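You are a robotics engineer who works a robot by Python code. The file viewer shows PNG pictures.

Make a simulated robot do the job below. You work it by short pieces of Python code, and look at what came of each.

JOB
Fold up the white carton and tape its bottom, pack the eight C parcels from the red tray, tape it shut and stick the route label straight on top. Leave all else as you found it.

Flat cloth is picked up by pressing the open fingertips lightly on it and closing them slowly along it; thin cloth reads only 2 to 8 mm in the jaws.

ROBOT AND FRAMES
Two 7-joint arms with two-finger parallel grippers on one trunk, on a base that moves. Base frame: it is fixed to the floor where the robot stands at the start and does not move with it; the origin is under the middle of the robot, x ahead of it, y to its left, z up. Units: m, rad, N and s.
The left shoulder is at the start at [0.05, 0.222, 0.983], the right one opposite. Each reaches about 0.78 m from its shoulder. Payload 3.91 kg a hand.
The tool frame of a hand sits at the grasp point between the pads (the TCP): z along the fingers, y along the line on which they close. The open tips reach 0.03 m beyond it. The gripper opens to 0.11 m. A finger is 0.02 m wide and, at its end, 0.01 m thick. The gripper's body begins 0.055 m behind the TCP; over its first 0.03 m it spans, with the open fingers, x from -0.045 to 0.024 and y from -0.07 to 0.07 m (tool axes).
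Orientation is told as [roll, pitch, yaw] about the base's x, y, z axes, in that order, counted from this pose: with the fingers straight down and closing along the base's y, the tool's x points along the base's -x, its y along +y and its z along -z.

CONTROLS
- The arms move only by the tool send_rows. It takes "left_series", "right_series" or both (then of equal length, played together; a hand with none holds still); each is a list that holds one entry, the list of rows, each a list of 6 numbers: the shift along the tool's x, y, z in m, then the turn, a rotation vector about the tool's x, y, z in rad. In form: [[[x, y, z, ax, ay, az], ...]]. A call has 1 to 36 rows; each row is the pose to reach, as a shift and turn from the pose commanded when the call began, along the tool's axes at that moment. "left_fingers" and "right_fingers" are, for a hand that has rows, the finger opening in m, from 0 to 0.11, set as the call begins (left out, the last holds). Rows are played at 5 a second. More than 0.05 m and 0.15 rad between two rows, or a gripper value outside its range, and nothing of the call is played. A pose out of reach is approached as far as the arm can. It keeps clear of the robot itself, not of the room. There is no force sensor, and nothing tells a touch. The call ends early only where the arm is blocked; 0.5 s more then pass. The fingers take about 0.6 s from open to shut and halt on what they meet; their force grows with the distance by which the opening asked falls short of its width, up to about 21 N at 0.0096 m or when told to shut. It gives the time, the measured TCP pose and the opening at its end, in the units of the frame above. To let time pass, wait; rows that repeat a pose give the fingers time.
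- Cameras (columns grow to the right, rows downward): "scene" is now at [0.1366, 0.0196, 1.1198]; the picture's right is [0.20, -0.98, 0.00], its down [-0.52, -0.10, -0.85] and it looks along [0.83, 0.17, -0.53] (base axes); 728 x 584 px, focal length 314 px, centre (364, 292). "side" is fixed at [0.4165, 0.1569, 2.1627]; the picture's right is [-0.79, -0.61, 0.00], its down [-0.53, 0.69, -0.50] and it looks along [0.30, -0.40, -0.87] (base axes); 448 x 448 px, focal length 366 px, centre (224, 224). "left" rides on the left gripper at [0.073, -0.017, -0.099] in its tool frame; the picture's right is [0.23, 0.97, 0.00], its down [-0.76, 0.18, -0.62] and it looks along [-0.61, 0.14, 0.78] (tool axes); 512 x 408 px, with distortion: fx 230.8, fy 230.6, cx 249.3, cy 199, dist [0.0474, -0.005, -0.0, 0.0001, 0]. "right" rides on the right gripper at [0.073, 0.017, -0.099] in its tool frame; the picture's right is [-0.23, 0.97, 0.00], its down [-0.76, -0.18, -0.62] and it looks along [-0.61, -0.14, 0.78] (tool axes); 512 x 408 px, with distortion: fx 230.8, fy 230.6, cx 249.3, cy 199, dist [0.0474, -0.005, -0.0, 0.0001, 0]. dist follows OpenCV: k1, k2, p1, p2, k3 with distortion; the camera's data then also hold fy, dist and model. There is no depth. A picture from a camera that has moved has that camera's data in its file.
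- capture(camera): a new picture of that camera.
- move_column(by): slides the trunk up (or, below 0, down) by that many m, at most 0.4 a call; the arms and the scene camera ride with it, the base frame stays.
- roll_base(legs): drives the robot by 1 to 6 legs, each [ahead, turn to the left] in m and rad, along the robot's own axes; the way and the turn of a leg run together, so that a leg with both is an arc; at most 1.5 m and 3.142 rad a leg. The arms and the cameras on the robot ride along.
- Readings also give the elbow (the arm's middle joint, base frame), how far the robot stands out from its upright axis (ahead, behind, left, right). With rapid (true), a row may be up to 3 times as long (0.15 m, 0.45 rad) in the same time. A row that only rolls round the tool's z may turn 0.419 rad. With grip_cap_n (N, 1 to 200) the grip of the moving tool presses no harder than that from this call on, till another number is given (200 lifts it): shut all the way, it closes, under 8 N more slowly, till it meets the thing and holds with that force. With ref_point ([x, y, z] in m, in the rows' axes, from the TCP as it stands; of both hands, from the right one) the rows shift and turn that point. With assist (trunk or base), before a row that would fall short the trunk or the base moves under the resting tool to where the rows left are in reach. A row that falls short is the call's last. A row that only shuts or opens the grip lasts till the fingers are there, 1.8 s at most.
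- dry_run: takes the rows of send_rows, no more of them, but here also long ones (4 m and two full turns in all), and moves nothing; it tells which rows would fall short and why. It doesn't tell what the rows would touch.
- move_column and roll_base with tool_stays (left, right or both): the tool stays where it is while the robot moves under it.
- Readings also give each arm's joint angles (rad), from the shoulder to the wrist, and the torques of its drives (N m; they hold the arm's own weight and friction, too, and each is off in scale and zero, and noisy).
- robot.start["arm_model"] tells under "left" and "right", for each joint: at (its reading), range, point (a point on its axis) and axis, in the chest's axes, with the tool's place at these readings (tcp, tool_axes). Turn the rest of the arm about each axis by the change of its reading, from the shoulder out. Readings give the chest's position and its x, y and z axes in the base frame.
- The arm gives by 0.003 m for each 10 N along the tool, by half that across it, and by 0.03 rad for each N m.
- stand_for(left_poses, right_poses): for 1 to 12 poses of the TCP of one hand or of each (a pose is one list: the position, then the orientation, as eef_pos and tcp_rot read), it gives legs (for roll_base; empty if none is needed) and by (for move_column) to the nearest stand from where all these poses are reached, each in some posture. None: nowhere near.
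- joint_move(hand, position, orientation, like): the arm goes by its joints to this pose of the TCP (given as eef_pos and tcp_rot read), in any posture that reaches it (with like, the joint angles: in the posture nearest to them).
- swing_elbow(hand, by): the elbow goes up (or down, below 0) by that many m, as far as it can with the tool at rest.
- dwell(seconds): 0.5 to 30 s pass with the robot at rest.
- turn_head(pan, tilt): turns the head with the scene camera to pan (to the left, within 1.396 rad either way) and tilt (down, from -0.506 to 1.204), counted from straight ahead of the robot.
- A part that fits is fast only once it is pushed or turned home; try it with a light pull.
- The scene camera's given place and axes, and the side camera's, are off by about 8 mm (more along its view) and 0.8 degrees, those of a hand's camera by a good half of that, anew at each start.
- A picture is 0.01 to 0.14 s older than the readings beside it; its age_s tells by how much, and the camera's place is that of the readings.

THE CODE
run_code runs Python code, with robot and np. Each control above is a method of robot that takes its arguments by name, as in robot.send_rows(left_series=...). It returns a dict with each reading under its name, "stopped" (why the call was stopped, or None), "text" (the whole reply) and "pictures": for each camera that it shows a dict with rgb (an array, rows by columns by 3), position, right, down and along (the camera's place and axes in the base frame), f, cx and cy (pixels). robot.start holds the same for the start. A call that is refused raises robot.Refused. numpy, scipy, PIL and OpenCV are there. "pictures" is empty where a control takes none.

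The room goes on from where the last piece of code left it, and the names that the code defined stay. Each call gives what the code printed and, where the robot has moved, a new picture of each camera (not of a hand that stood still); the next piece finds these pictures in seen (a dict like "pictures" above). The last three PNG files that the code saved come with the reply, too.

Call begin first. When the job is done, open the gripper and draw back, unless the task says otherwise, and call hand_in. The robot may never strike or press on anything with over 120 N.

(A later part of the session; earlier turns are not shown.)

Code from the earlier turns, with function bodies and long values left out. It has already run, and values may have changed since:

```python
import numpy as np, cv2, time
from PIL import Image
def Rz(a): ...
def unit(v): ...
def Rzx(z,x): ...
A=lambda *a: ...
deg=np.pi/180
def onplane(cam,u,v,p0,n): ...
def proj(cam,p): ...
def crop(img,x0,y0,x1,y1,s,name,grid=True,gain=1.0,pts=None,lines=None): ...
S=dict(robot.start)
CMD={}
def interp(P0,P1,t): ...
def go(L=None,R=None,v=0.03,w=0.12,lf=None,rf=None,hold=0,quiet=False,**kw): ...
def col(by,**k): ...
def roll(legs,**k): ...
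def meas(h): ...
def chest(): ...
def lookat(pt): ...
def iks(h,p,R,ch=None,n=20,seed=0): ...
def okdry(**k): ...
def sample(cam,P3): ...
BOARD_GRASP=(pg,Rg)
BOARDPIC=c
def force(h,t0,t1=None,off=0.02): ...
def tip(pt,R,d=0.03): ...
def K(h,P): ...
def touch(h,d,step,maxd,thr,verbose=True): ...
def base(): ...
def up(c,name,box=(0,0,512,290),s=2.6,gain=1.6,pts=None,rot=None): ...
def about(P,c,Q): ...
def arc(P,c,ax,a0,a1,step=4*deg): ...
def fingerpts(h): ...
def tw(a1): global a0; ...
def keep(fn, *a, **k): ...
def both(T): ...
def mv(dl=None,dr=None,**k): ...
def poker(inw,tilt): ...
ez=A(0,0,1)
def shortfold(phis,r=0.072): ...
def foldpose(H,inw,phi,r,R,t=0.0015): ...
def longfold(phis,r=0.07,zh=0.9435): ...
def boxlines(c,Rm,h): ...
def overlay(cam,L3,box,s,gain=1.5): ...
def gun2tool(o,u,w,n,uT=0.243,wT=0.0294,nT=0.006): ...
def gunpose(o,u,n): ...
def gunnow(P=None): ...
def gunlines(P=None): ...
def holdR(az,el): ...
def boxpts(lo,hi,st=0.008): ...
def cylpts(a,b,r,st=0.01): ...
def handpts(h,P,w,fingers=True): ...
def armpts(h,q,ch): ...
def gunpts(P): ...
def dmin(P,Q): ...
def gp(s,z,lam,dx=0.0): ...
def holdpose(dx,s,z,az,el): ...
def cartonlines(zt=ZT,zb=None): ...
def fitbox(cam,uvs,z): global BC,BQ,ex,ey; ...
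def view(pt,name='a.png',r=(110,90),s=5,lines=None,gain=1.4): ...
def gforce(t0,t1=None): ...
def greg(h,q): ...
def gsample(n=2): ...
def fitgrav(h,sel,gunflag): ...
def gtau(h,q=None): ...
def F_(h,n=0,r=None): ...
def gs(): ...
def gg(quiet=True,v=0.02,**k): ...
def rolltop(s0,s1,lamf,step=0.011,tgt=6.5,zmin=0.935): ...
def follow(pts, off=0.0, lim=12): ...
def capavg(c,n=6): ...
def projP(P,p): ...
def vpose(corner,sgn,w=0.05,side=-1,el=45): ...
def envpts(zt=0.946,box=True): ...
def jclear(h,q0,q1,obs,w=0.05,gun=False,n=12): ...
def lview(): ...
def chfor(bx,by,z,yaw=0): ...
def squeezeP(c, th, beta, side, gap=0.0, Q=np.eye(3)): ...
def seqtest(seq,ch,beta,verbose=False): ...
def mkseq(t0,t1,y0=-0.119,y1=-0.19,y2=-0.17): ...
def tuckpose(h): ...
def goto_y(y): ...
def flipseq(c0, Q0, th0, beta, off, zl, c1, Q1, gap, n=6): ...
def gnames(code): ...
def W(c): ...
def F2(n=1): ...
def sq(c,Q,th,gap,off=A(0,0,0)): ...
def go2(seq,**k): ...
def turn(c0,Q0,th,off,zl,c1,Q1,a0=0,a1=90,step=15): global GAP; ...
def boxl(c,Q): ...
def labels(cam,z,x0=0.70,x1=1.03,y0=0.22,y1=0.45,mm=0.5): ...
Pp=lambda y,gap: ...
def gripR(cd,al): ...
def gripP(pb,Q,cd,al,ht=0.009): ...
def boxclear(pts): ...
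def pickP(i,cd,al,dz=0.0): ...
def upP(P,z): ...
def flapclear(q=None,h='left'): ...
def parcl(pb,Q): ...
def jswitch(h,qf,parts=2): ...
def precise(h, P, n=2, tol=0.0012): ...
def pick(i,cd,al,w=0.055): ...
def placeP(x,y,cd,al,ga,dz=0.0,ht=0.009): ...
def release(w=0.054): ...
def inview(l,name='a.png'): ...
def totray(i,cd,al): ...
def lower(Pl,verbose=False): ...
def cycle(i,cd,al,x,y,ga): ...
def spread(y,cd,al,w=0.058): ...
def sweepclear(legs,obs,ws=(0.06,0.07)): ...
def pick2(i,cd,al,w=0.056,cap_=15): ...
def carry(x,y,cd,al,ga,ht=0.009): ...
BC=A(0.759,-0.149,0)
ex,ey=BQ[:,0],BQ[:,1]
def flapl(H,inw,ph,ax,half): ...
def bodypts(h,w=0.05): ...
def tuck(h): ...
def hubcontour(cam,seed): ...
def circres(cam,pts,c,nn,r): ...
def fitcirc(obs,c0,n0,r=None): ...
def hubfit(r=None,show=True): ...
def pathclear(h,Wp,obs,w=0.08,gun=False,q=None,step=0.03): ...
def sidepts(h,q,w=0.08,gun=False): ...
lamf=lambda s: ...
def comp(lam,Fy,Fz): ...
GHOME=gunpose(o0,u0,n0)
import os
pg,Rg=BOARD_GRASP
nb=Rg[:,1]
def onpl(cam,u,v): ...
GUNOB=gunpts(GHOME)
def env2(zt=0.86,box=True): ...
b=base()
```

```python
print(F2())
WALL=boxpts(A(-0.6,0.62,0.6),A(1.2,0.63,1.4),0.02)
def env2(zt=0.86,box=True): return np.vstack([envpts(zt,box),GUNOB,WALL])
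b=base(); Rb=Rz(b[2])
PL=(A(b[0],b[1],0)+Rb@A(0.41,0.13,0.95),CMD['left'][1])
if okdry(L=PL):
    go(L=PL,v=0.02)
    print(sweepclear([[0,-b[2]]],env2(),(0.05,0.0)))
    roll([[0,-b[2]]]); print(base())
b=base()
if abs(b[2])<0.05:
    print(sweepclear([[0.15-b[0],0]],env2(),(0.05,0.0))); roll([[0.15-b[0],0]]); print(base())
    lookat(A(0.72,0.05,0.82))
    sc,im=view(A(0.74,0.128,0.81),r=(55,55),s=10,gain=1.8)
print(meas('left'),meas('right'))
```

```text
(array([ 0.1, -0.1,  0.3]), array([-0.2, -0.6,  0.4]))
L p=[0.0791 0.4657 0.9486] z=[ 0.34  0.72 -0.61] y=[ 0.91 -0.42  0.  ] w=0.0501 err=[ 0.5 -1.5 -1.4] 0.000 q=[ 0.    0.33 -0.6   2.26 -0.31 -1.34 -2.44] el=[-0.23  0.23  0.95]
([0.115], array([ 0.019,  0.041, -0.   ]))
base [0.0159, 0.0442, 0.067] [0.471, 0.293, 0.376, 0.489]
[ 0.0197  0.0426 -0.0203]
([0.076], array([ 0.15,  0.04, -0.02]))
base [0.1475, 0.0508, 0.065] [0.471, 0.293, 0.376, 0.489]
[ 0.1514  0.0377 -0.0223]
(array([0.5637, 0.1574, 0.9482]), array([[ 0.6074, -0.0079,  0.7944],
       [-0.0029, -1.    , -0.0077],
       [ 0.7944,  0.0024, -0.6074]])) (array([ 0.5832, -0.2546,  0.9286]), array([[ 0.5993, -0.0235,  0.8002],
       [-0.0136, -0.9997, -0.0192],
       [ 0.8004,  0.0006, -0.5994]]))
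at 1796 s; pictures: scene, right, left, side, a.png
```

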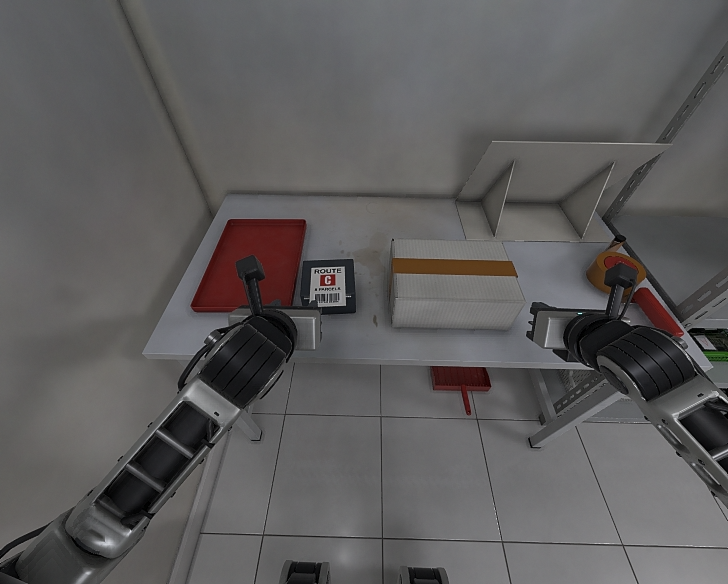

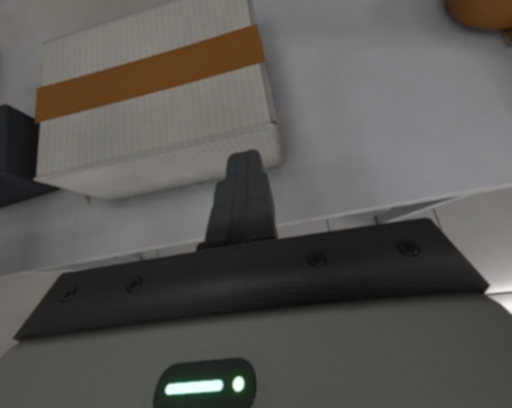

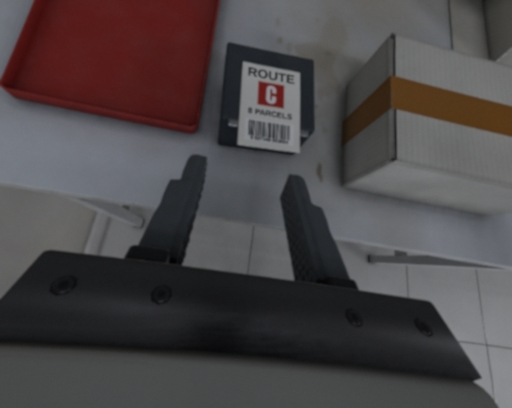

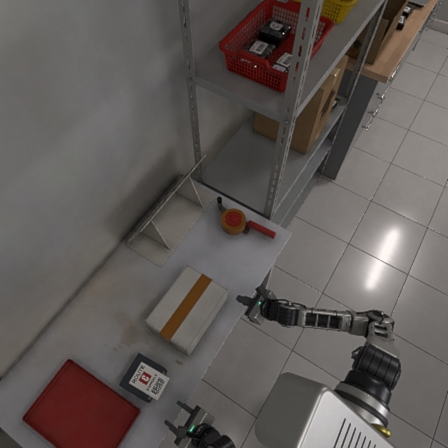

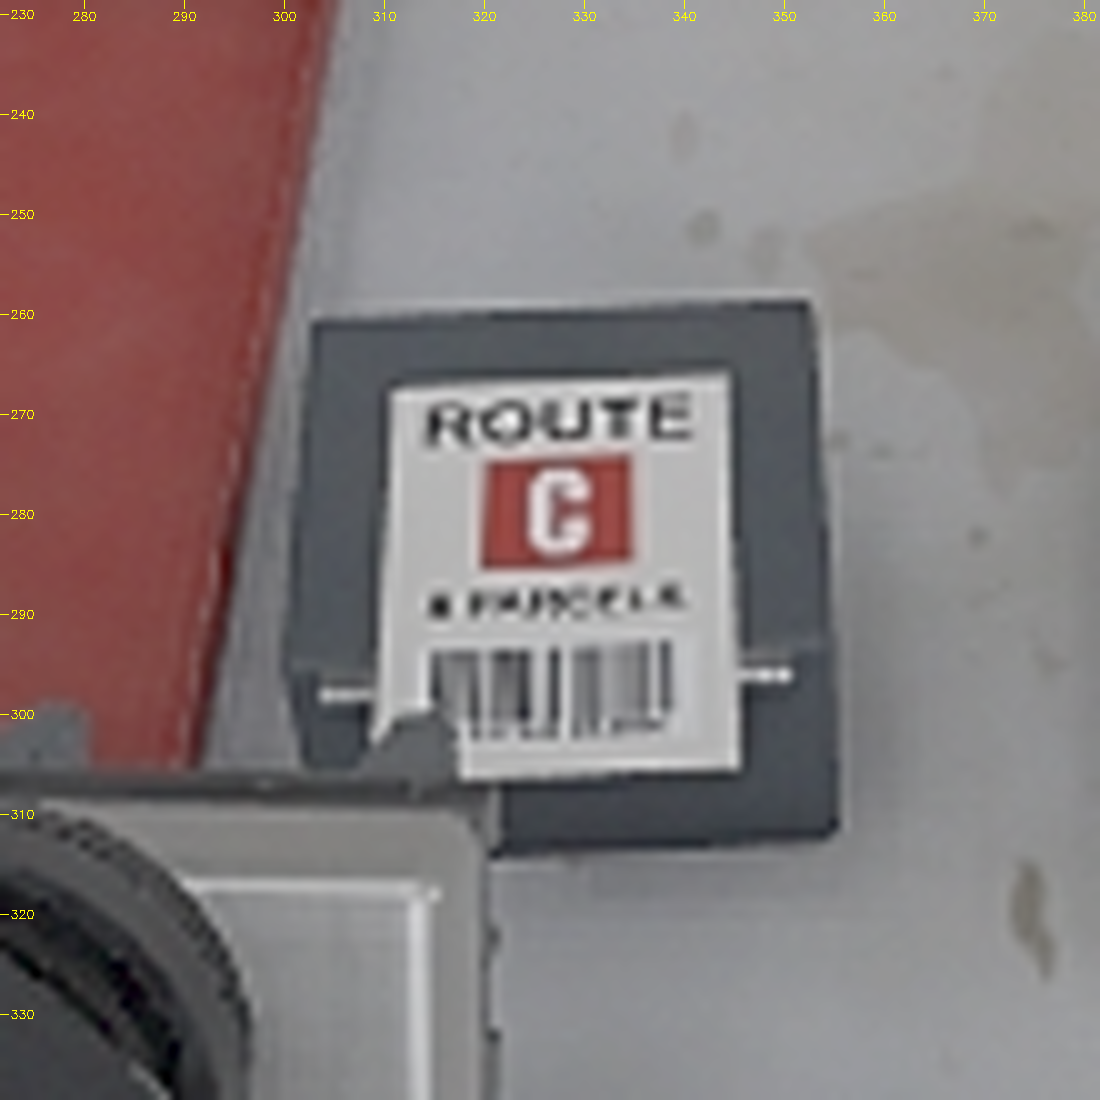

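```python
TRAY=boxpts(A(0.70,0.225,0.751),A(1.03,0.44,0.78),0.015)
def env2(zt=0.86,box=True): return np.vstack([envpts(zt,box),GUNOB,WALL,TRAY])
go(L=CMD['left'],lf=0.0,quiet=True)
Lc=A(0.725,0.125,0.825)
V_=[tip(A(0.665,0.135,0.895),Rzx(A(np.cos(45*deg),0,-np.sin(45*deg)),ez)),
    tip(A(0.66,0.24,0.86),Rzx(Rz(-35*deg)@A(np.cos(25*deg),0,-np.sin(25*deg)),ez)),
    tip(A(0.62,0.20,0.82),Rzx(Rz(-15*deg)@A(np.cos(10*deg),0,-np.sin(10*deg)),ez))]
q=pathclear('left',V_,env2(),w=0.0)
LV=[]
if okdry(L=V_):
    for P in V_:
        go(L=P,v=0.02,quiet=True); robot.dwell(seconds=0.5); LV.append(capavg('left',3))
    for c,nm in zip(LV,'abc'):
        uv=proj(c,Lc); print(uv); x0=int(np.clip(uv[0]-100,0,312)); y0=int(np.clip(uv[1]-80,0,248))
        Image.fromarray(overlay(c,[],(x0,y0,x0+200,y0+160),6,gain=1.6)).save(nm+'.png')
```

```text
True [0.644 0.135 0.916] [ 0.26  0.2  -0.58  1.88 -0.15 -1.34 -2.5 ] clear 0.059
True [0.638 0.256 0.873] [ 0.3   0.98 -0.89  1.69  0.74 -0.07 -2.97] clear 0.038
True [0.591 0.208 0.825] [-0.28  0.22 -0.21  1.63 -0.02  0.08 -2.97] clear 0.041
[254.532  134.5409]
[303.6745 108.9795]
[296.1209 102.0936]
at 1803 s; pictures: scene, left, side, a.png, b.png, c.png
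```

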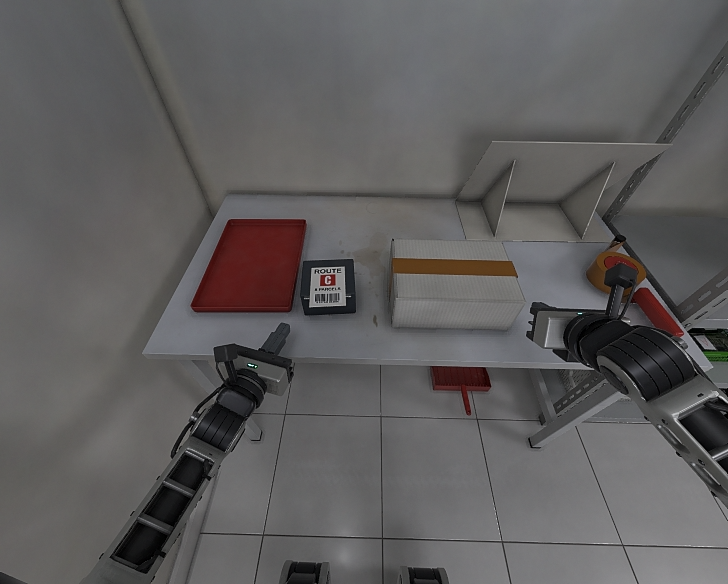

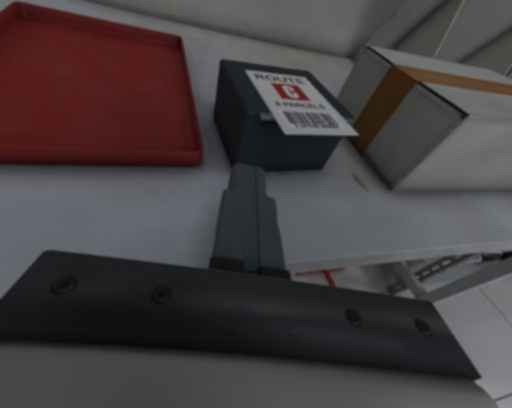

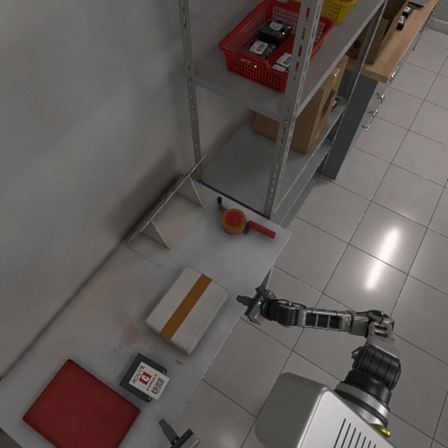

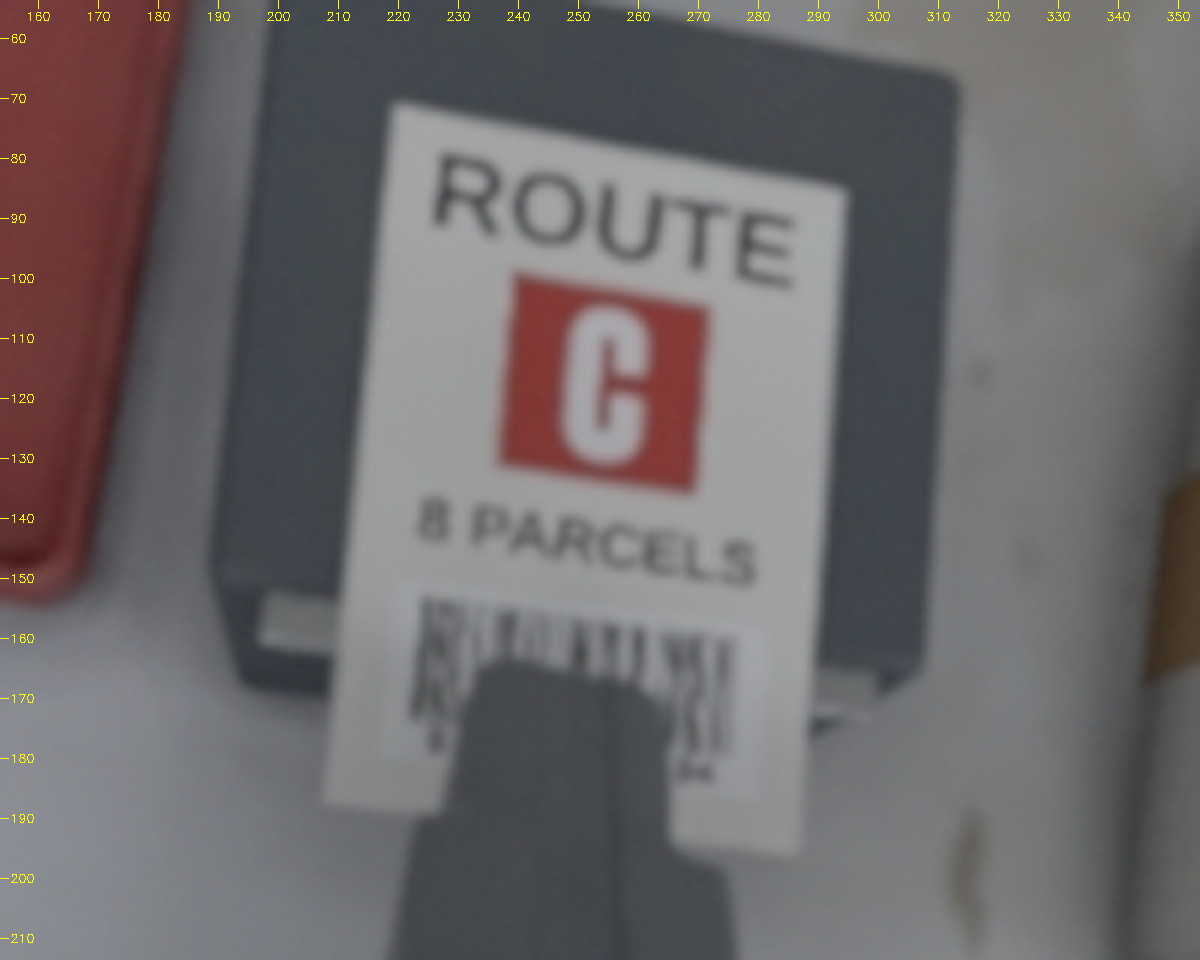

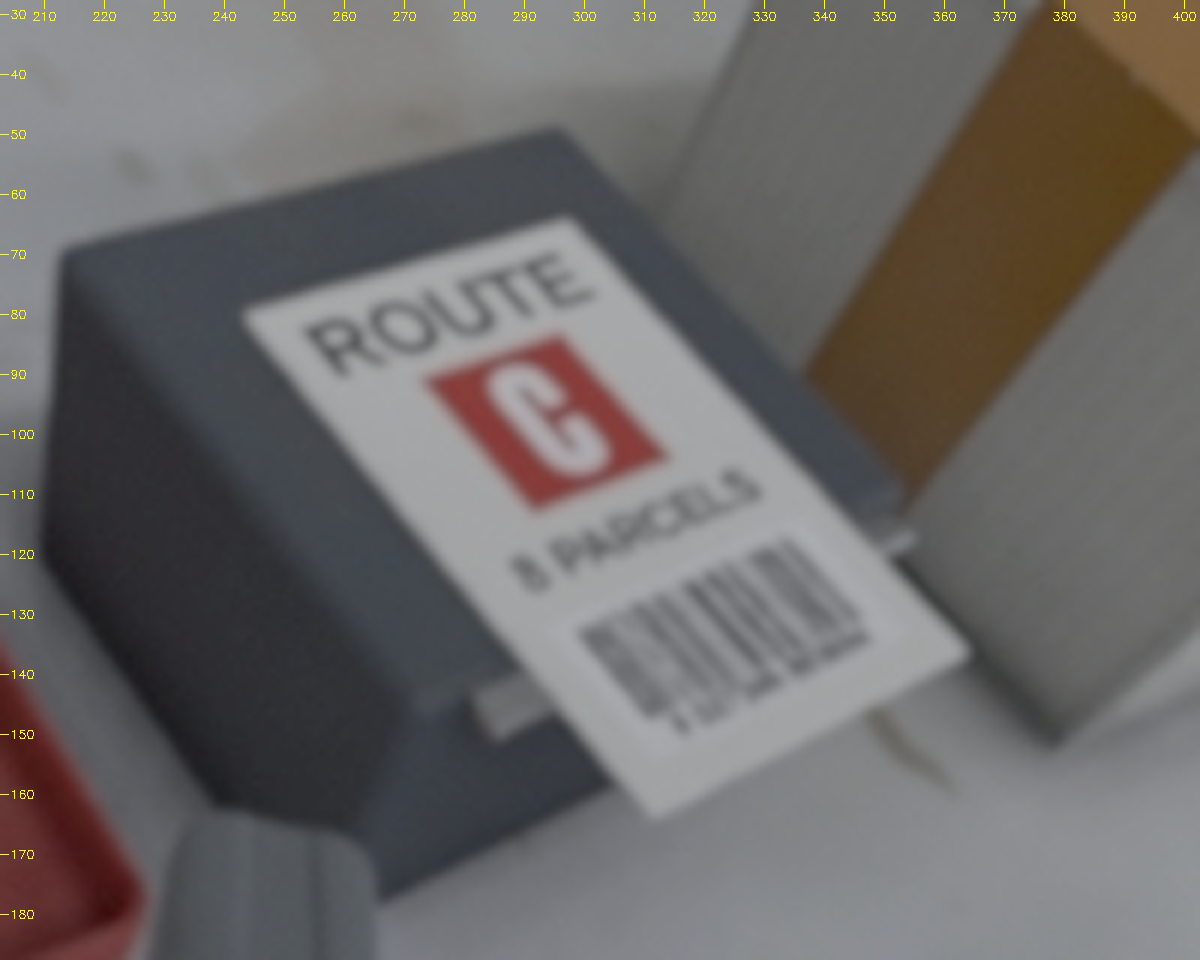

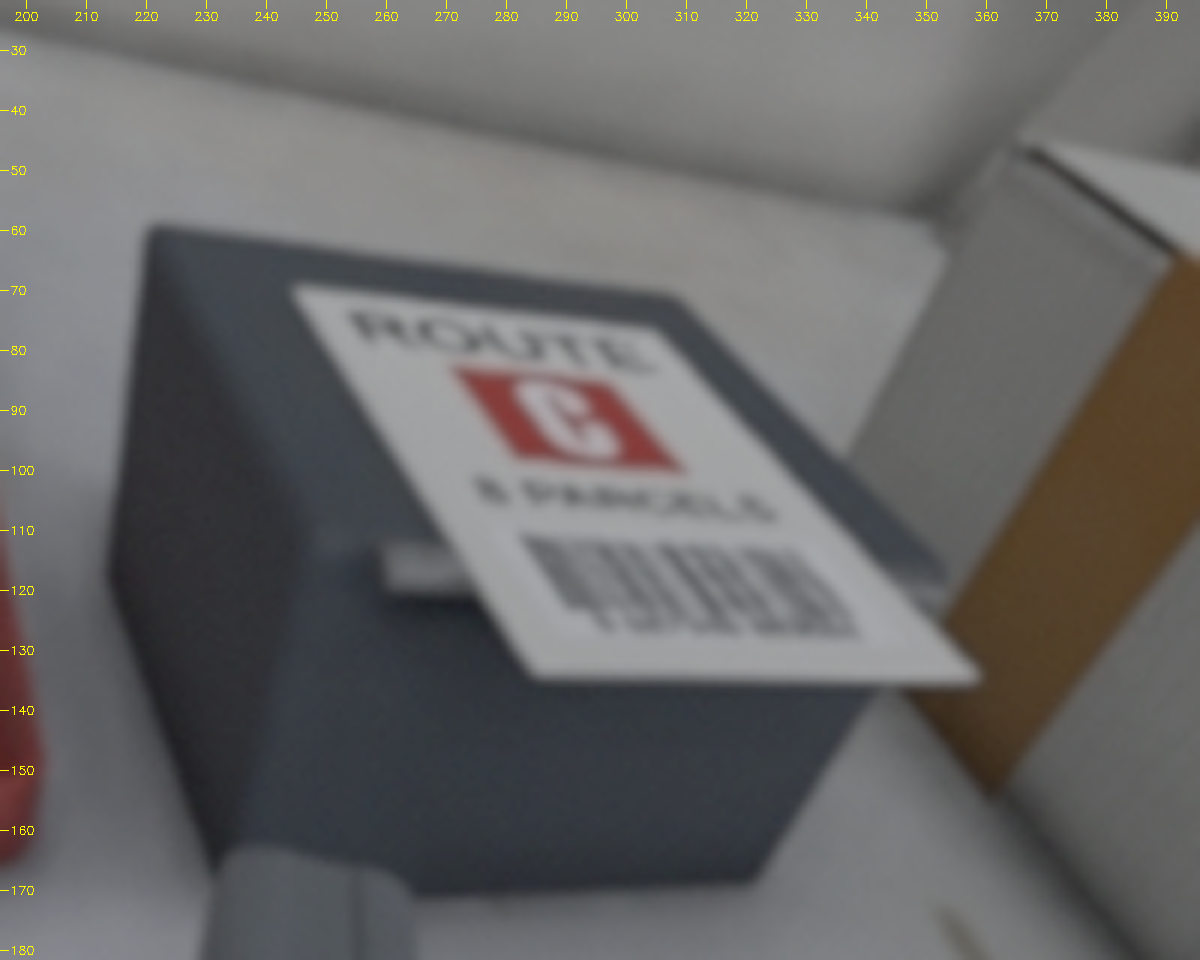

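```python
from scipy.optimize import least_squares
def tri2(obs,p0):
    r=least_squares(lambda p: np.concatenate([proj(c,p)-A(u,v) for c,(u,v) in obs]),p0); return r.x,np.round(r.fun,1)
UV=dict(FL=[(218.8,70.3),(242.7,79.3),(243.8,68.8)],FR=[(295.2,84.8),(297.5,63.5),(305.5,76.2)],NL=[(207.2,187.7),(312,164.6),(284.3,135)],NR=[(287.3,196.5),(364.7,136.7),(360.2,135.5)],
        bar=[(196.8,161),(285.5,151.5),(260.5,120)])
LC={}
for k,uv in UV.items():
    LC[k],res=tri2(list(zip(LV,uv)),Lc); print(k,np.round(LC[k],4),res)
print('width',np.linalg.norm(LC['FL']-LC['FR']),np.linalg.norm(LC['NL']-LC['NR']),'len',np.linalg.norm(LC['FL']-LC['NL']),np.linalg.norm(LC['FR']-LC['NR']))
d=(LC['FL']+LC['FR']-LC['NL']-LC['NR'])/2; print('yaw',np.arctan2(d[1],d[0])/deg,'slope',d[2]/np.linalg.norm(d)/deg)
sc=capavg('scene',3)
quad=np.array([LC[k] for k in('NL','NR','FR','FL','NL')])
uv=proj(sc,Lc); Image.fromarray(overlay(sc,[quad],(int(uv[0])-40,int(uv[1])-40,int(uv[0])+40,int(uv[1])+40),12)).save('a.png')
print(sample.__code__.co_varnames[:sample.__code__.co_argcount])
```

```text
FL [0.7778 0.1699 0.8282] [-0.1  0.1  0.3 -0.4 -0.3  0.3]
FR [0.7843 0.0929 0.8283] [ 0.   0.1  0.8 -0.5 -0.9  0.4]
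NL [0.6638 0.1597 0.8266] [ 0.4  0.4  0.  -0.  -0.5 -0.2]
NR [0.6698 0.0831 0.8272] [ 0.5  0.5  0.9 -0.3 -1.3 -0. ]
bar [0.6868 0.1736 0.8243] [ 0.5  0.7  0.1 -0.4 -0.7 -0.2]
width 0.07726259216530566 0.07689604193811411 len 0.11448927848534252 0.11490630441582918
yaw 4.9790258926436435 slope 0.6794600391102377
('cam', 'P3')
at 1803 s; pictures: a.png
```

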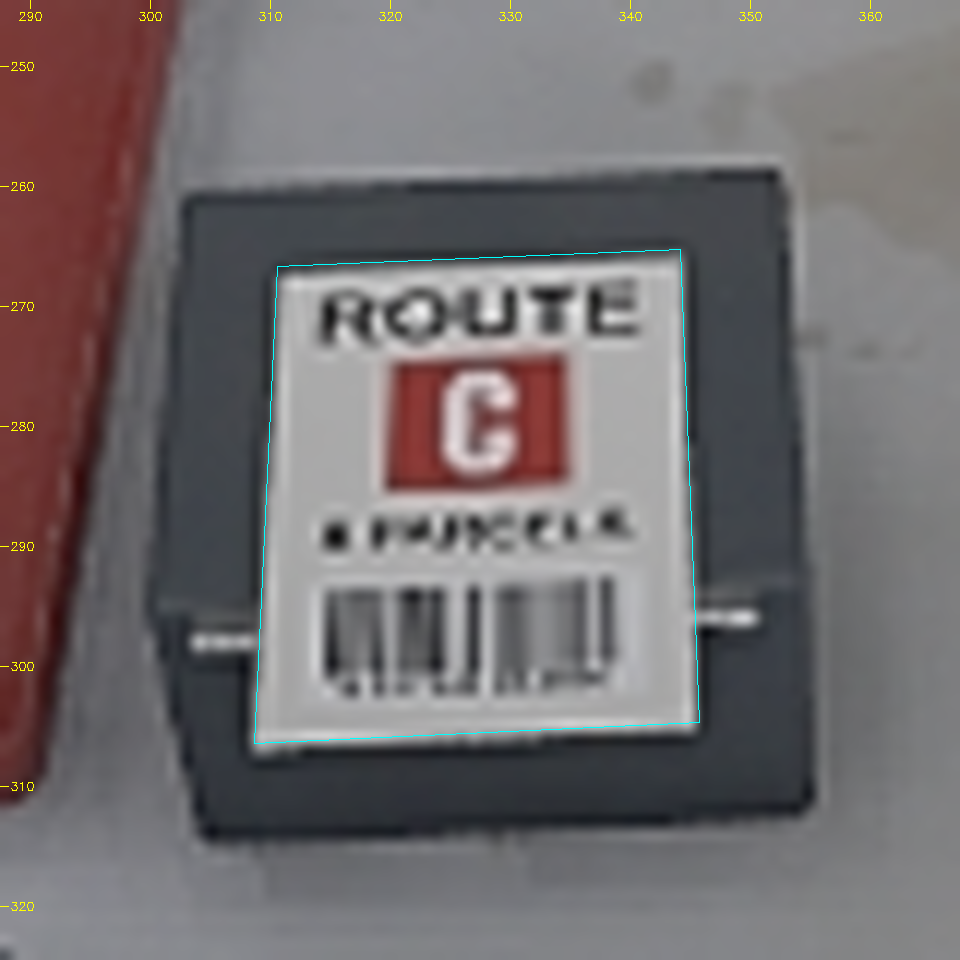

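```python
LN=(LC['NL']+LC['NR'])/2; LN[2]=0.8270; lyaw=4.9*deg; lx=Rz(lyaw)[:,0]
LL,LWd=0.1145,0.0765; OV=0.013
def pinchR(d,side): return Rzx(d,side*unit(np.cross(ez,d)))
def pinchP(side,ov=OV,dz=0): return tip(LN+lx*ov+ez*dz,pinchR(lx,side))
def placeP(side,sfar=0.047,dx=-0.045,th=9,h=0.0):
    d=ey*np.cos(th*deg)-ez*np.sin(th*deg); far=BC+ex*dx+ey*sfar+ez*(0.856+h)
    return tip(far-d*(LL-OV),pinchR(d,side))
c0,Rc=chest(); print(c0,S['right_joint angles'])
for side in (1,-1):
  for bx in (0.15,0.22,0.29):
    for cz in (1.0,1.08,1.16):
        ch=(A(bx,c0[1],cz),Rc)
        out=[]
        for P in (pinchP(side),placeP(side)):
            sol=iks('right',*P,ch,12); out.append([np.round(s,1).tolist() for s in sol[:2]])
        print(side,bx,cz,out)
```

```text
[0.1492 0.0368 1.2354] [-0.152, 0.723, -0.211, 2.157, 0.148, -0.958, -2.485]
1 0.15 1.0 [[[0.3, -0.2, -0.9, 1.6, 2.1, 0.9, -0.5], [0.1, -0.4, -0.7, 1.6, -1.2, -0.7, 2.5]], [[1.5, 0.7, -1.9, 0.5, 0.1, 1.7, 2.9], [1.1, 0.4, 0.0, 0.6, 1.6, -2.0, 0.1]]]
1 0.15 1.08 [[[1.1, -0.0, -1.9, 1.4, 2.7, 1.5, 0.4], [0.3, -0.2, -0.9, 1.4, 1.8, 0.9, -0.2]], []]
1 0.15 1.16 [[[0.1, -0.4, -0.6, 1.1, -2.1, -0.6, -2.9], [0.3, -0.2, -0.9, 1.1, 1.6, 0.8, 0.2]], []]
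1 0.22 1.0 [[[0.1, -0.2, -1.0, 1.8, 1.9, 0.9, -0.6], [-0.1, -0.4, -0.8, 1.8, -1.4, -0.7, 2.4]], [[0.7, 0.6, -0.0, 1.2, -1.2, 1.8, -2.8], [1.6, 1.0, -2.0, 1.2, 0.1, 1.4, 2.8]]]
1 0.22 1.08 [[[1.1, -0.1, -2.0, 1.6, 2.7, 1.8, 0.4], [0.0, -0.2, -0.9, 1.6, 1.7, 0.9, -0.3]], [[1.2, 0.9, -1.6, 1.0, -0.2, 1.5, 2.8], [0.7, 0.4, 0.1, 1.0, 1.8, -1.9, 0.1]]]
1 0.22 1.16 [[[-0.2, -0.3, -0.6, 1.3, -2.1, -0.6, -2.9], [0.1, -0.1, -1.0, 1.3, 1.5, 0.9, 0.1]], [[1.1, 0.8, -1.6, 0.7, -0.1, 1.6, 2.6], [0.7, 0.5, -0.1, 0.7, 1.8, -1.9, -0.2]]]
1 0.29 1.0 [[[-0.2, -0.2, -1.0, 2.0, 1.7, 0.9, -0.6], [-0.4, -0.4, -0.9, 2.0, 1.5, 0.6, -0.6]], [[0.5, 0.5, 0.2, 1.5, -1.2, 1.9, -2.7], [1.6, 1.3, -1.9, 1.5, -0.1, 1.3, 2.9]]]
1 0.29 1.08 [[[-0.2, -0.1, -1.0, 1.8, 1.5, 0.8, -0.3], [-0.4, -0.3, -0.8, 1.8, 1.1, 0.5, -0.1]], [[0.4, 0.6, 0.1, 1.4, -1.2, 1.8, -2.9], [1.1, 1.2, -1.5, 1.4, -0.2, 1.3, 2.8]]]
1 0.29 1.16 [[[-0.3, -0.3, -0.7, 1.5, -2.2, -0.7, -2.9], [-0.1, -0.1, -1.0, 1.5, 1.3, 0.9, 0.1]], [[1.0, 1.0, -1.6, 1.2, -0.1, 1.4, 2.6], [0.3, 0.5, 0.1, 1.2, 1.9, -1.8, -0.0]]]
-1 0.15 1.0 [[[1.4, -0.1, -2.0, 1.6, -0.1, -1.7, 0.4], [0.3, -0.2, -0.8, 1.6, 2.0, 0.9, 2.6]], [[1.1, 0.5, -0.3, 0.6, -1.2, 1.9, 0.0], [1.5, 0.7, -1.9, 0.6, 0.1, 1.7, -0.3]]]
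-1 0.15 1.08 [[[1.2, -0.1, -2.1, 1.4, -0.3, -1.6, 0.5], [0.3, -0.1, -1.0, 1.4, 1.9, 0.9, 2.9]], []]
-1 0.15 1.16 [[[0.1, -0.4, -0.6, 1.1, -2.1, -0.6, 0.3], [1.0, -0.1, -2.1, 1.1, -0.5, -1.5, 0.6]], []]
-1 0.22 1.0 [[[1.3, -0.0, -1.9, 1.8, -0.3, -1.9, 0.3], [0.1, -0.2, -1.0, 1.8, 1.9, 1.0, 2.6]], [[0.7, 0.6, -0.1, 1.2, -1.1, 1.8, 0.3], [1.6, 1.0, -2.0, 1.2, 0.1, 1.4, -0.3]]]
-1 0.22 1.08 [[[-0.2, -0.4, -0.7, 1.6, -1.8, -0.5, -0.2], [1.1, -0.0, -2.0, 1.6, -0.5, -1.8, 0.3]], [[0.7, 0.5, 0.0, 1.0, -1.3, 1.9, 0.1], [0.9, 0.9, -1.0, 1.0, 2.6, -1.5, 3.0]]]
-1 0.22 1.16 [[[-0.2, -0.4, -0.6, 1.3, 0.9, 0.6, -2.9], [0.9, -0.1, -2.1, 1.3, -0.6, -1.7, 0.5]], [[0.7, 0.4, 0.1, 0.7, -1.5, 1.9, -0.2], [0.8, 0.6, -0.7, 0.7, 2.3, -1.7, 2.8]]]
-1 0.29 1.0 [[[0.9, -0.0, -1.8, 2.0, -0.7, -1.9, -0.1], [-0.0, -0.1, -1.1, 2.0, 1.8, 1.1, 2.6]], [[0.5, 0.6, 0.2, 1.5, -1.1, 1.8, 0.5], [1.6, 1.2, -1.9, 1.5, -0.0, 1.3, -0.3]]]
-1 0.29 1.08 [[[-0.4, -0.3, -0.8, 1.8, -2.0, -0.6, -0.2], [0.9, -0.1, -2.0, 1.8, -0.6, -1.9, 0.2]], [[0.4, 0.4, 0.3, 1.4, -1.3, 1.9, 0.3], [0.7, 1.1, -0.9, 1.4, 2.7, -1.4, 3.0]]]
-1 0.29 1.16 [[[-0.4, -0.4, -0.6, 1.5, 0.7, 0.6, -2.7], [0.8, -0.1, -2.1, 1.5, -0.8, -1.8, 0.4]], [[0.4, 0.4, 0.3, 1.2, -1.5, 2.0, -0.0], [0.4, 0.8, -0.5, 1.2, 2.4, -1.5, 2.9]]]
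at 1803 s; pictures: none, as the robot has not moved
```

```python
print([j['range'] for j in robot.start['arm_model']['right']['joints']] if 'joints' in robot.start['arm_model']['right'] else robot.start['arm_model']['right'].keys())
RL=Rzx(A(np.cos(40*deg),0,-np.sin(40*deg)),ez)
LW=[(A(0.58,0.22,0.88),CMD['left'][1]),(A(0.59,0.36,0.98),RL)]
RW=[(A(0.58,-0.25,1.03),CMD['right'][1])]
q=pathclear('left',LW,env2(),w=0.0); q=pathclear('right',RW,env2(),w=0.0)
if okdry(L=LW) and okdry(R=RW):
    go(L=LW,v=0.025); go(R=RW,v=0.025)
    b=base(); print(sweepclear([[0.28-b[0],-b[2]]],env2(),(0.0,0.0))); roll([[0.28-b[0],-b[2]]]); print(base())
    col(1.15-chest()[0][2])
print(meas('left')[0],meas('right')[0])
P=pinchP(-1); PRE=(P[0]-lx*0.04,P[1])
RW=[(A(0.66,-0.12,0.99),interp(CMD['right'],P,0.5)[1]),(A(0.62,0.08,0.95),P[1]),upP(PRE,0.85),PRE,P]
q=pathclear('right',RW,np.vstack([env2(),bodypts('left',0)]),w=0.02)
print(okdry(R=RW))
```

```text
dict_keys(['at', 'range', 'point', 'axis', 'slides', 'tcp', 'tool_axes'])
True [0.58 0.22 0.88] [-0.35  0.32 -0.2   1.88 -0.27 -0.08 -2.64] clear 0.075
True [0.59 0.36 0.98] [-0.19  0.95 -0.03  2.23  0.44 -1.03 -2.48] clear 0.082
True [ 0.58 -0.25  1.03] [ 0.01  0.82 -0.14  2.37  0.36 -1.28 -2.48] clear 0.1
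L p=[0.5889 0.3598 0.9814] z=[ 0.77  0.   -0.64] y=[ 0. -1.  0.] w=0.0000 err=[-1.1 -0.2  1.4] 0.005 q=[-0.19  0.99 -0.04  2.24  0.43 -1.02 -2.43] el=[0.2  0.51 1.07]
R p=[ 0.5805 -0.2497  1.0305] z=[ 0.8  -0.02 -0.6 ] y=[-0.02 -1.   -0.  ] w=0.0000 err=[0.5 0.3 0.5] 0.002 q=[ 0.02  0.82 -0.14  2.37  0.36 -1.28 -2.48] el=[ 0.21 -0.4   1.03]
([0.079], array([ 0.28 ,  0.032, -0.   ]))
base [0.2708, 0.0587, 0.083] [0.468, 0.293, 0.544, 0.512]
[ 0.2749  0.0349 -0.0043]
chest [0.2718, 0.059, 1.151] [-0.393, 0.09]
[0.7098 0.3653 0.896 ] [ 0.7113 -0.2447  0.9465]
False [ 0.66 -0.12  0.99] [-0.19  0.06 -0.22  2.48 -0.04 -1.03 -2.25] clear 0.068
False [0.62 0.08 0.95] [-0.62 -0.35 -0.78  2.05 -1.83 -0.39 -0.43] clear 0.083
True [0.61  0.117 0.85 ] [-0.39 -0.21 -0.85  1.65 -2.04 -0.72  0.06] clear 0.029
True [0.61  0.117 0.827] [-0.35 -0.19 -0.86  1.56 -2.07 -0.76  0.15] clear 0.028
True [0.65  0.12  0.827] [-0.26 -0.24 -0.8   1.5  -2.03 -0.71  0.14] clear 0.002
right hand would fall short: row 2, 3, 4 (row 2: joint 4 at its end (1 is at the shoulder); short by 0.073 m and 0.419 rad; another posture of the arm reaches the last pose; with assist the robot looks for a place from which the rows are in reach)
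False
at 1811 s; pictures: scene, right, left, side
```

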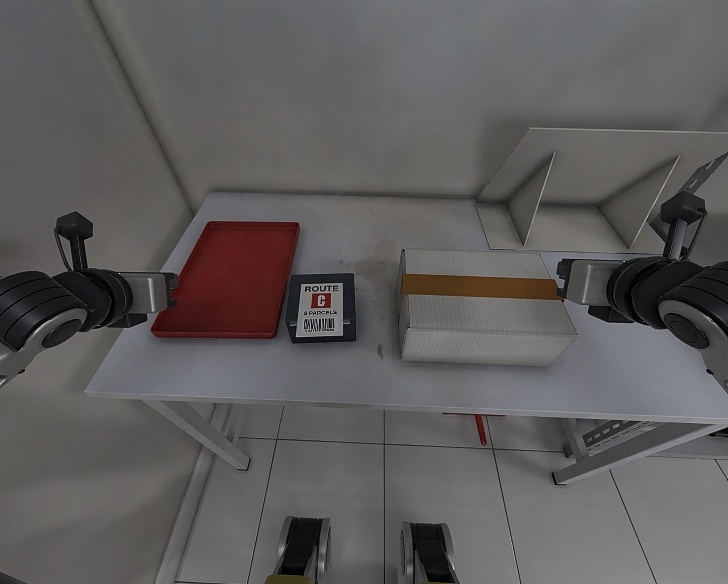

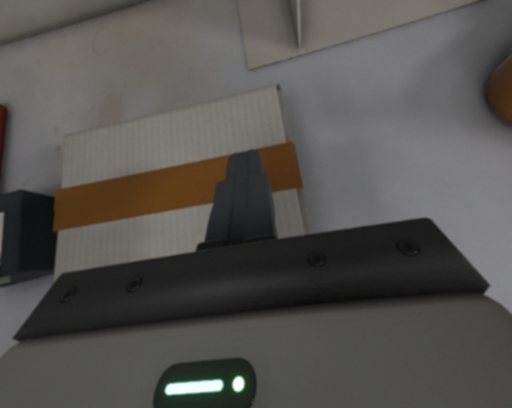

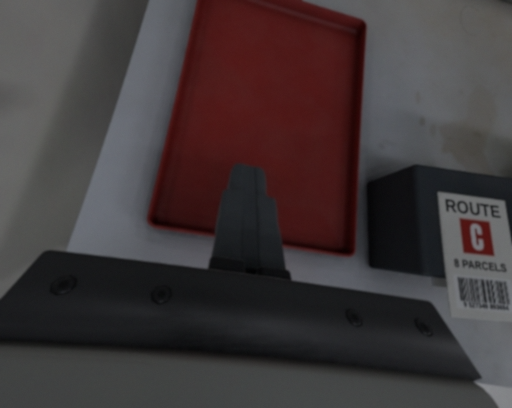

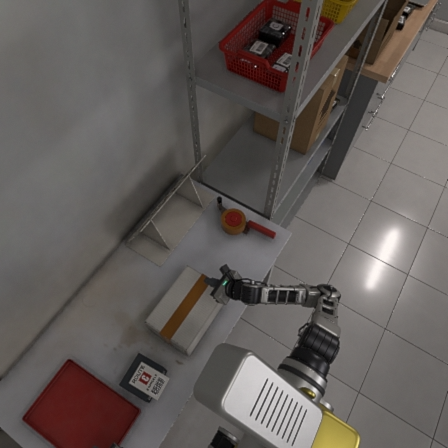

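```python
print(robot.start['arm_model']['right']['range'])
P=pinchP(-1); PRE=(P[0]-lx*0.04,P[1])
RW=[(A(0.79,-0.17,0.98),interp(CMD['right'],P,0.35)[1]),(A(0.77,0.02,0.97),interp(CMD['right'],P,0.8)[1]),(A(0.70,0.11,0.95),P[1]),upP(PRE,0.88),upP(PRE,0.84)]
q=pathclear('right',RW,np.vstack([env2(),bodypts('left',0)]),w=0.02)
if okdry(R=RW):
    go(R=RW,v=0.02,w=0.08,rf=0.02)
    r=capavg('right',3); Image.fromarray(overlay(r,[quad],(100,20,400,300),4,gain=1.6)).save('a.png')
print(F2())
```

```text
[[-1.15192, 2.96706], [-0.40143, 2.56563], [-2.56563, 2.56563], [0.03491, 2.51327], [-2.86234, 2.86234], [-2.00713, 2.00713], [-3.00197, 3.00197]]
True [ 0.79 -0.17  0.98] [ 0.26  0.43 -0.22  2.17  0.25 -1.17 -2.22] clear 0.07
True [0.77 0.02 0.97] [-0.03 -0.31 -0.44  2.   -0.55 -0.64 -1.68] clear 0.049
True [0.7  0.11 0.95] [-0.22 -0.37 -0.74  1.81 -1.51 -0.57 -0.58] clear 0.049
True [0.61  0.117 0.88 ] [-0.36 -0.17 -0.93  1.75 -1.87 -0.77 -0.12] clear 0.042
True [0.61  0.117 0.84 ] [-0.3  -0.14 -0.94  1.61 -1.92 -0.83  0.04] clear 0.029
R p=[0.6113 0.1163 0.839 ] z=[1.   0.09 0.  ] y=[ 0. -0. -1.] w=0.0202 err=[ 1.3 -0.2 -1. ] 0.004 q=[ 0.28  0.06 -1.55  1.61 -1.3  -1.46  0.02] el=[ 0.41 -0.18  0.86]
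(array([-1.5, -0.3,  1.1]), array([-0.1,  0. ,  0.3]))
at 1820 s; pictures: scene, right, side, a.png
```

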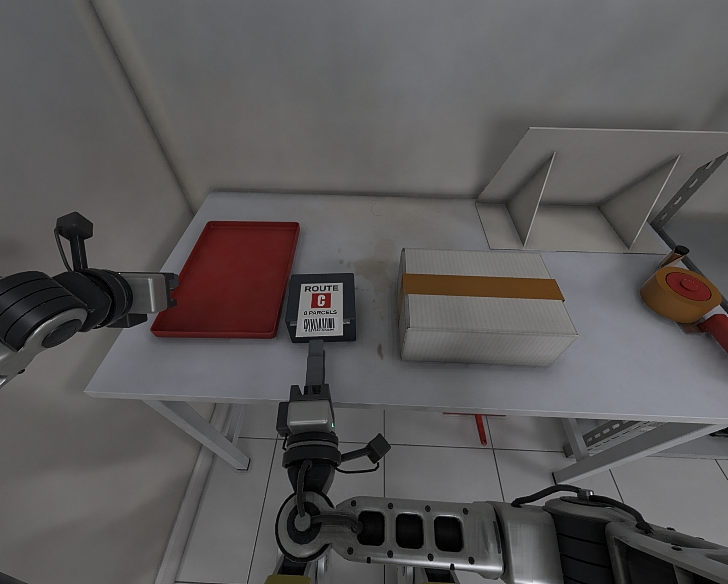

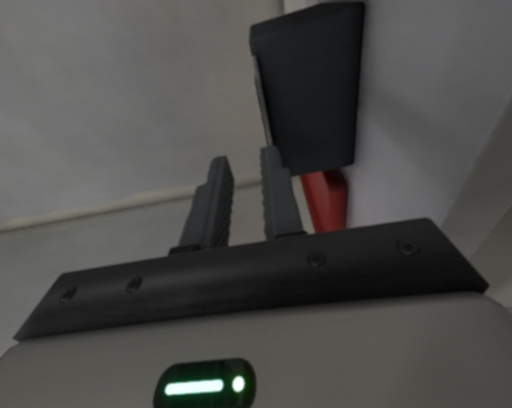

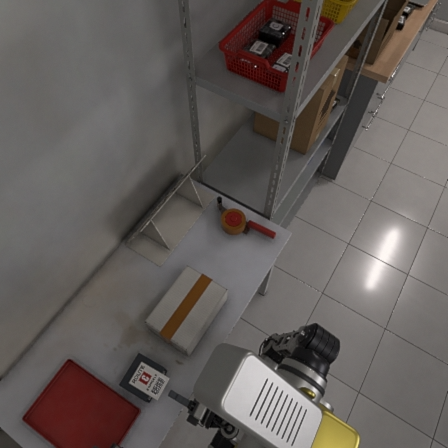

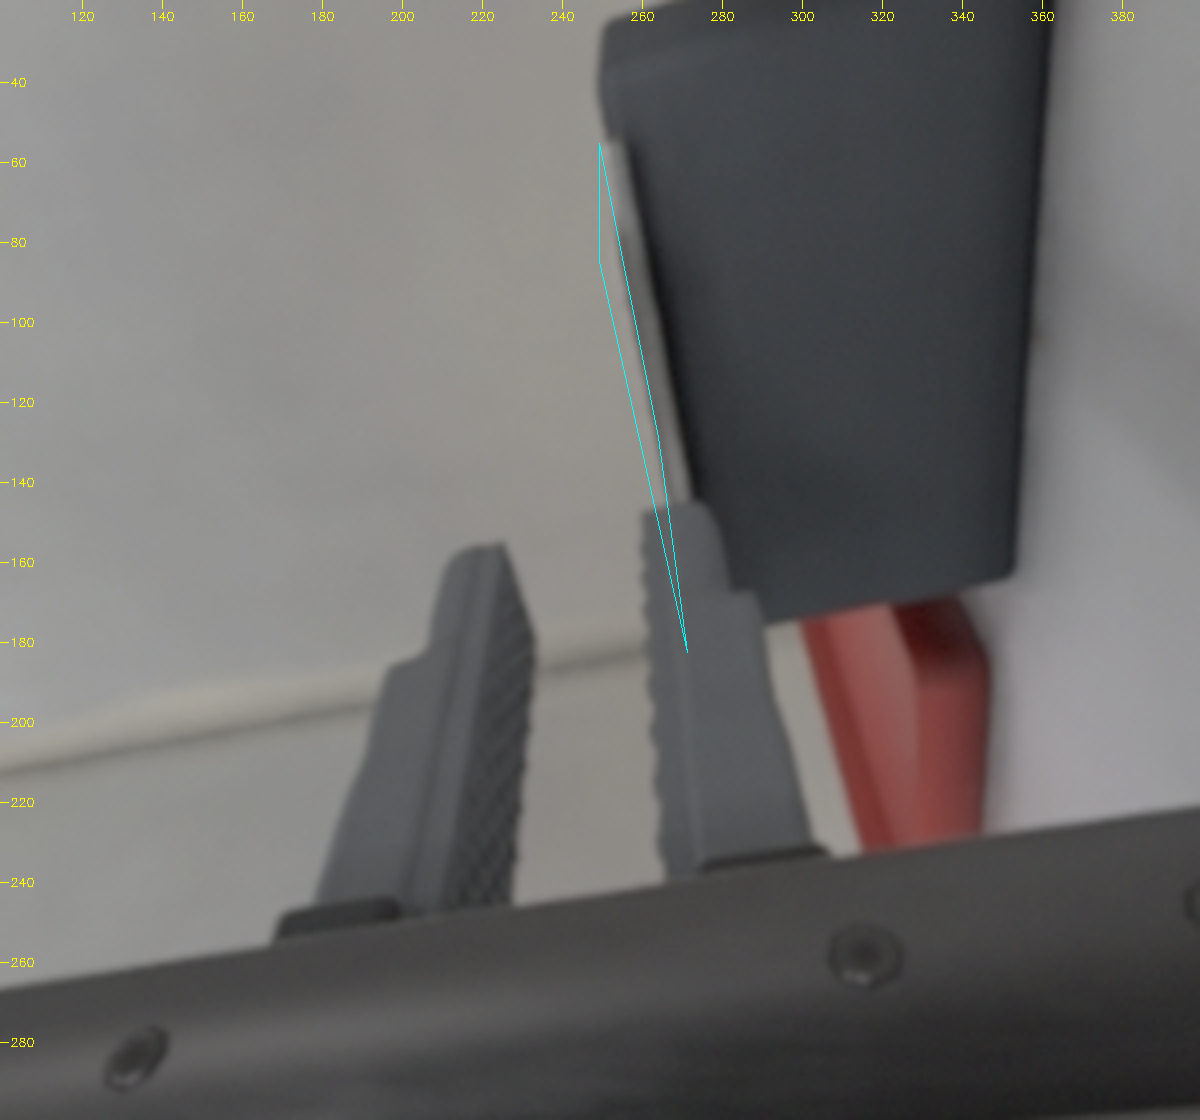

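```python
P=pinchP(-1,dz=0.0005)
go(R=(P[0]-lx*0.03,P[1]),v=0.008,quiet=True)
c=precise('right',(P[0]-lx*0.017,P[1])); print(c,meas('right')[0]-(P[0]-lx*0.017),meas('right')[1].round(3),F_('right',1))
robot.dwell(seconds=0.5)
r=capavg('right',4)
def padlines(h,w):
    p,R=meas(h); return [p+np.array([[0.01,k*w/2,-0.03],[0.01,k*w/2,0.03],[-0.01,k*w/2,0.03]])@R.T for k in(-1,1)]
Image.fromarray(overlay(r,[quad]+padlines('right',0.02),(170,20,330,240),5,gain=1.6)).save('a.png')
Image.fromarray(overlay(r,[],(170,20,330,240),5,gain=1.6)).save('b.png')
sc,im=view(LN,name='c.png',r=(45,55),s=10,lines=[quad]+padlines('right',0.02))
```

```text
[-0.0015 -0.0002  0.0008] [-0.0002 -0.0006  0.    ] [[ 0.087  0.003  0.996]
 [-0.996 -0.001  0.087]
 [ 0.001 -1.     0.003]] [0.1 0.  0.2]
at 1823 s; pictures: scene, right, side, a.png, b.png, c.png
```

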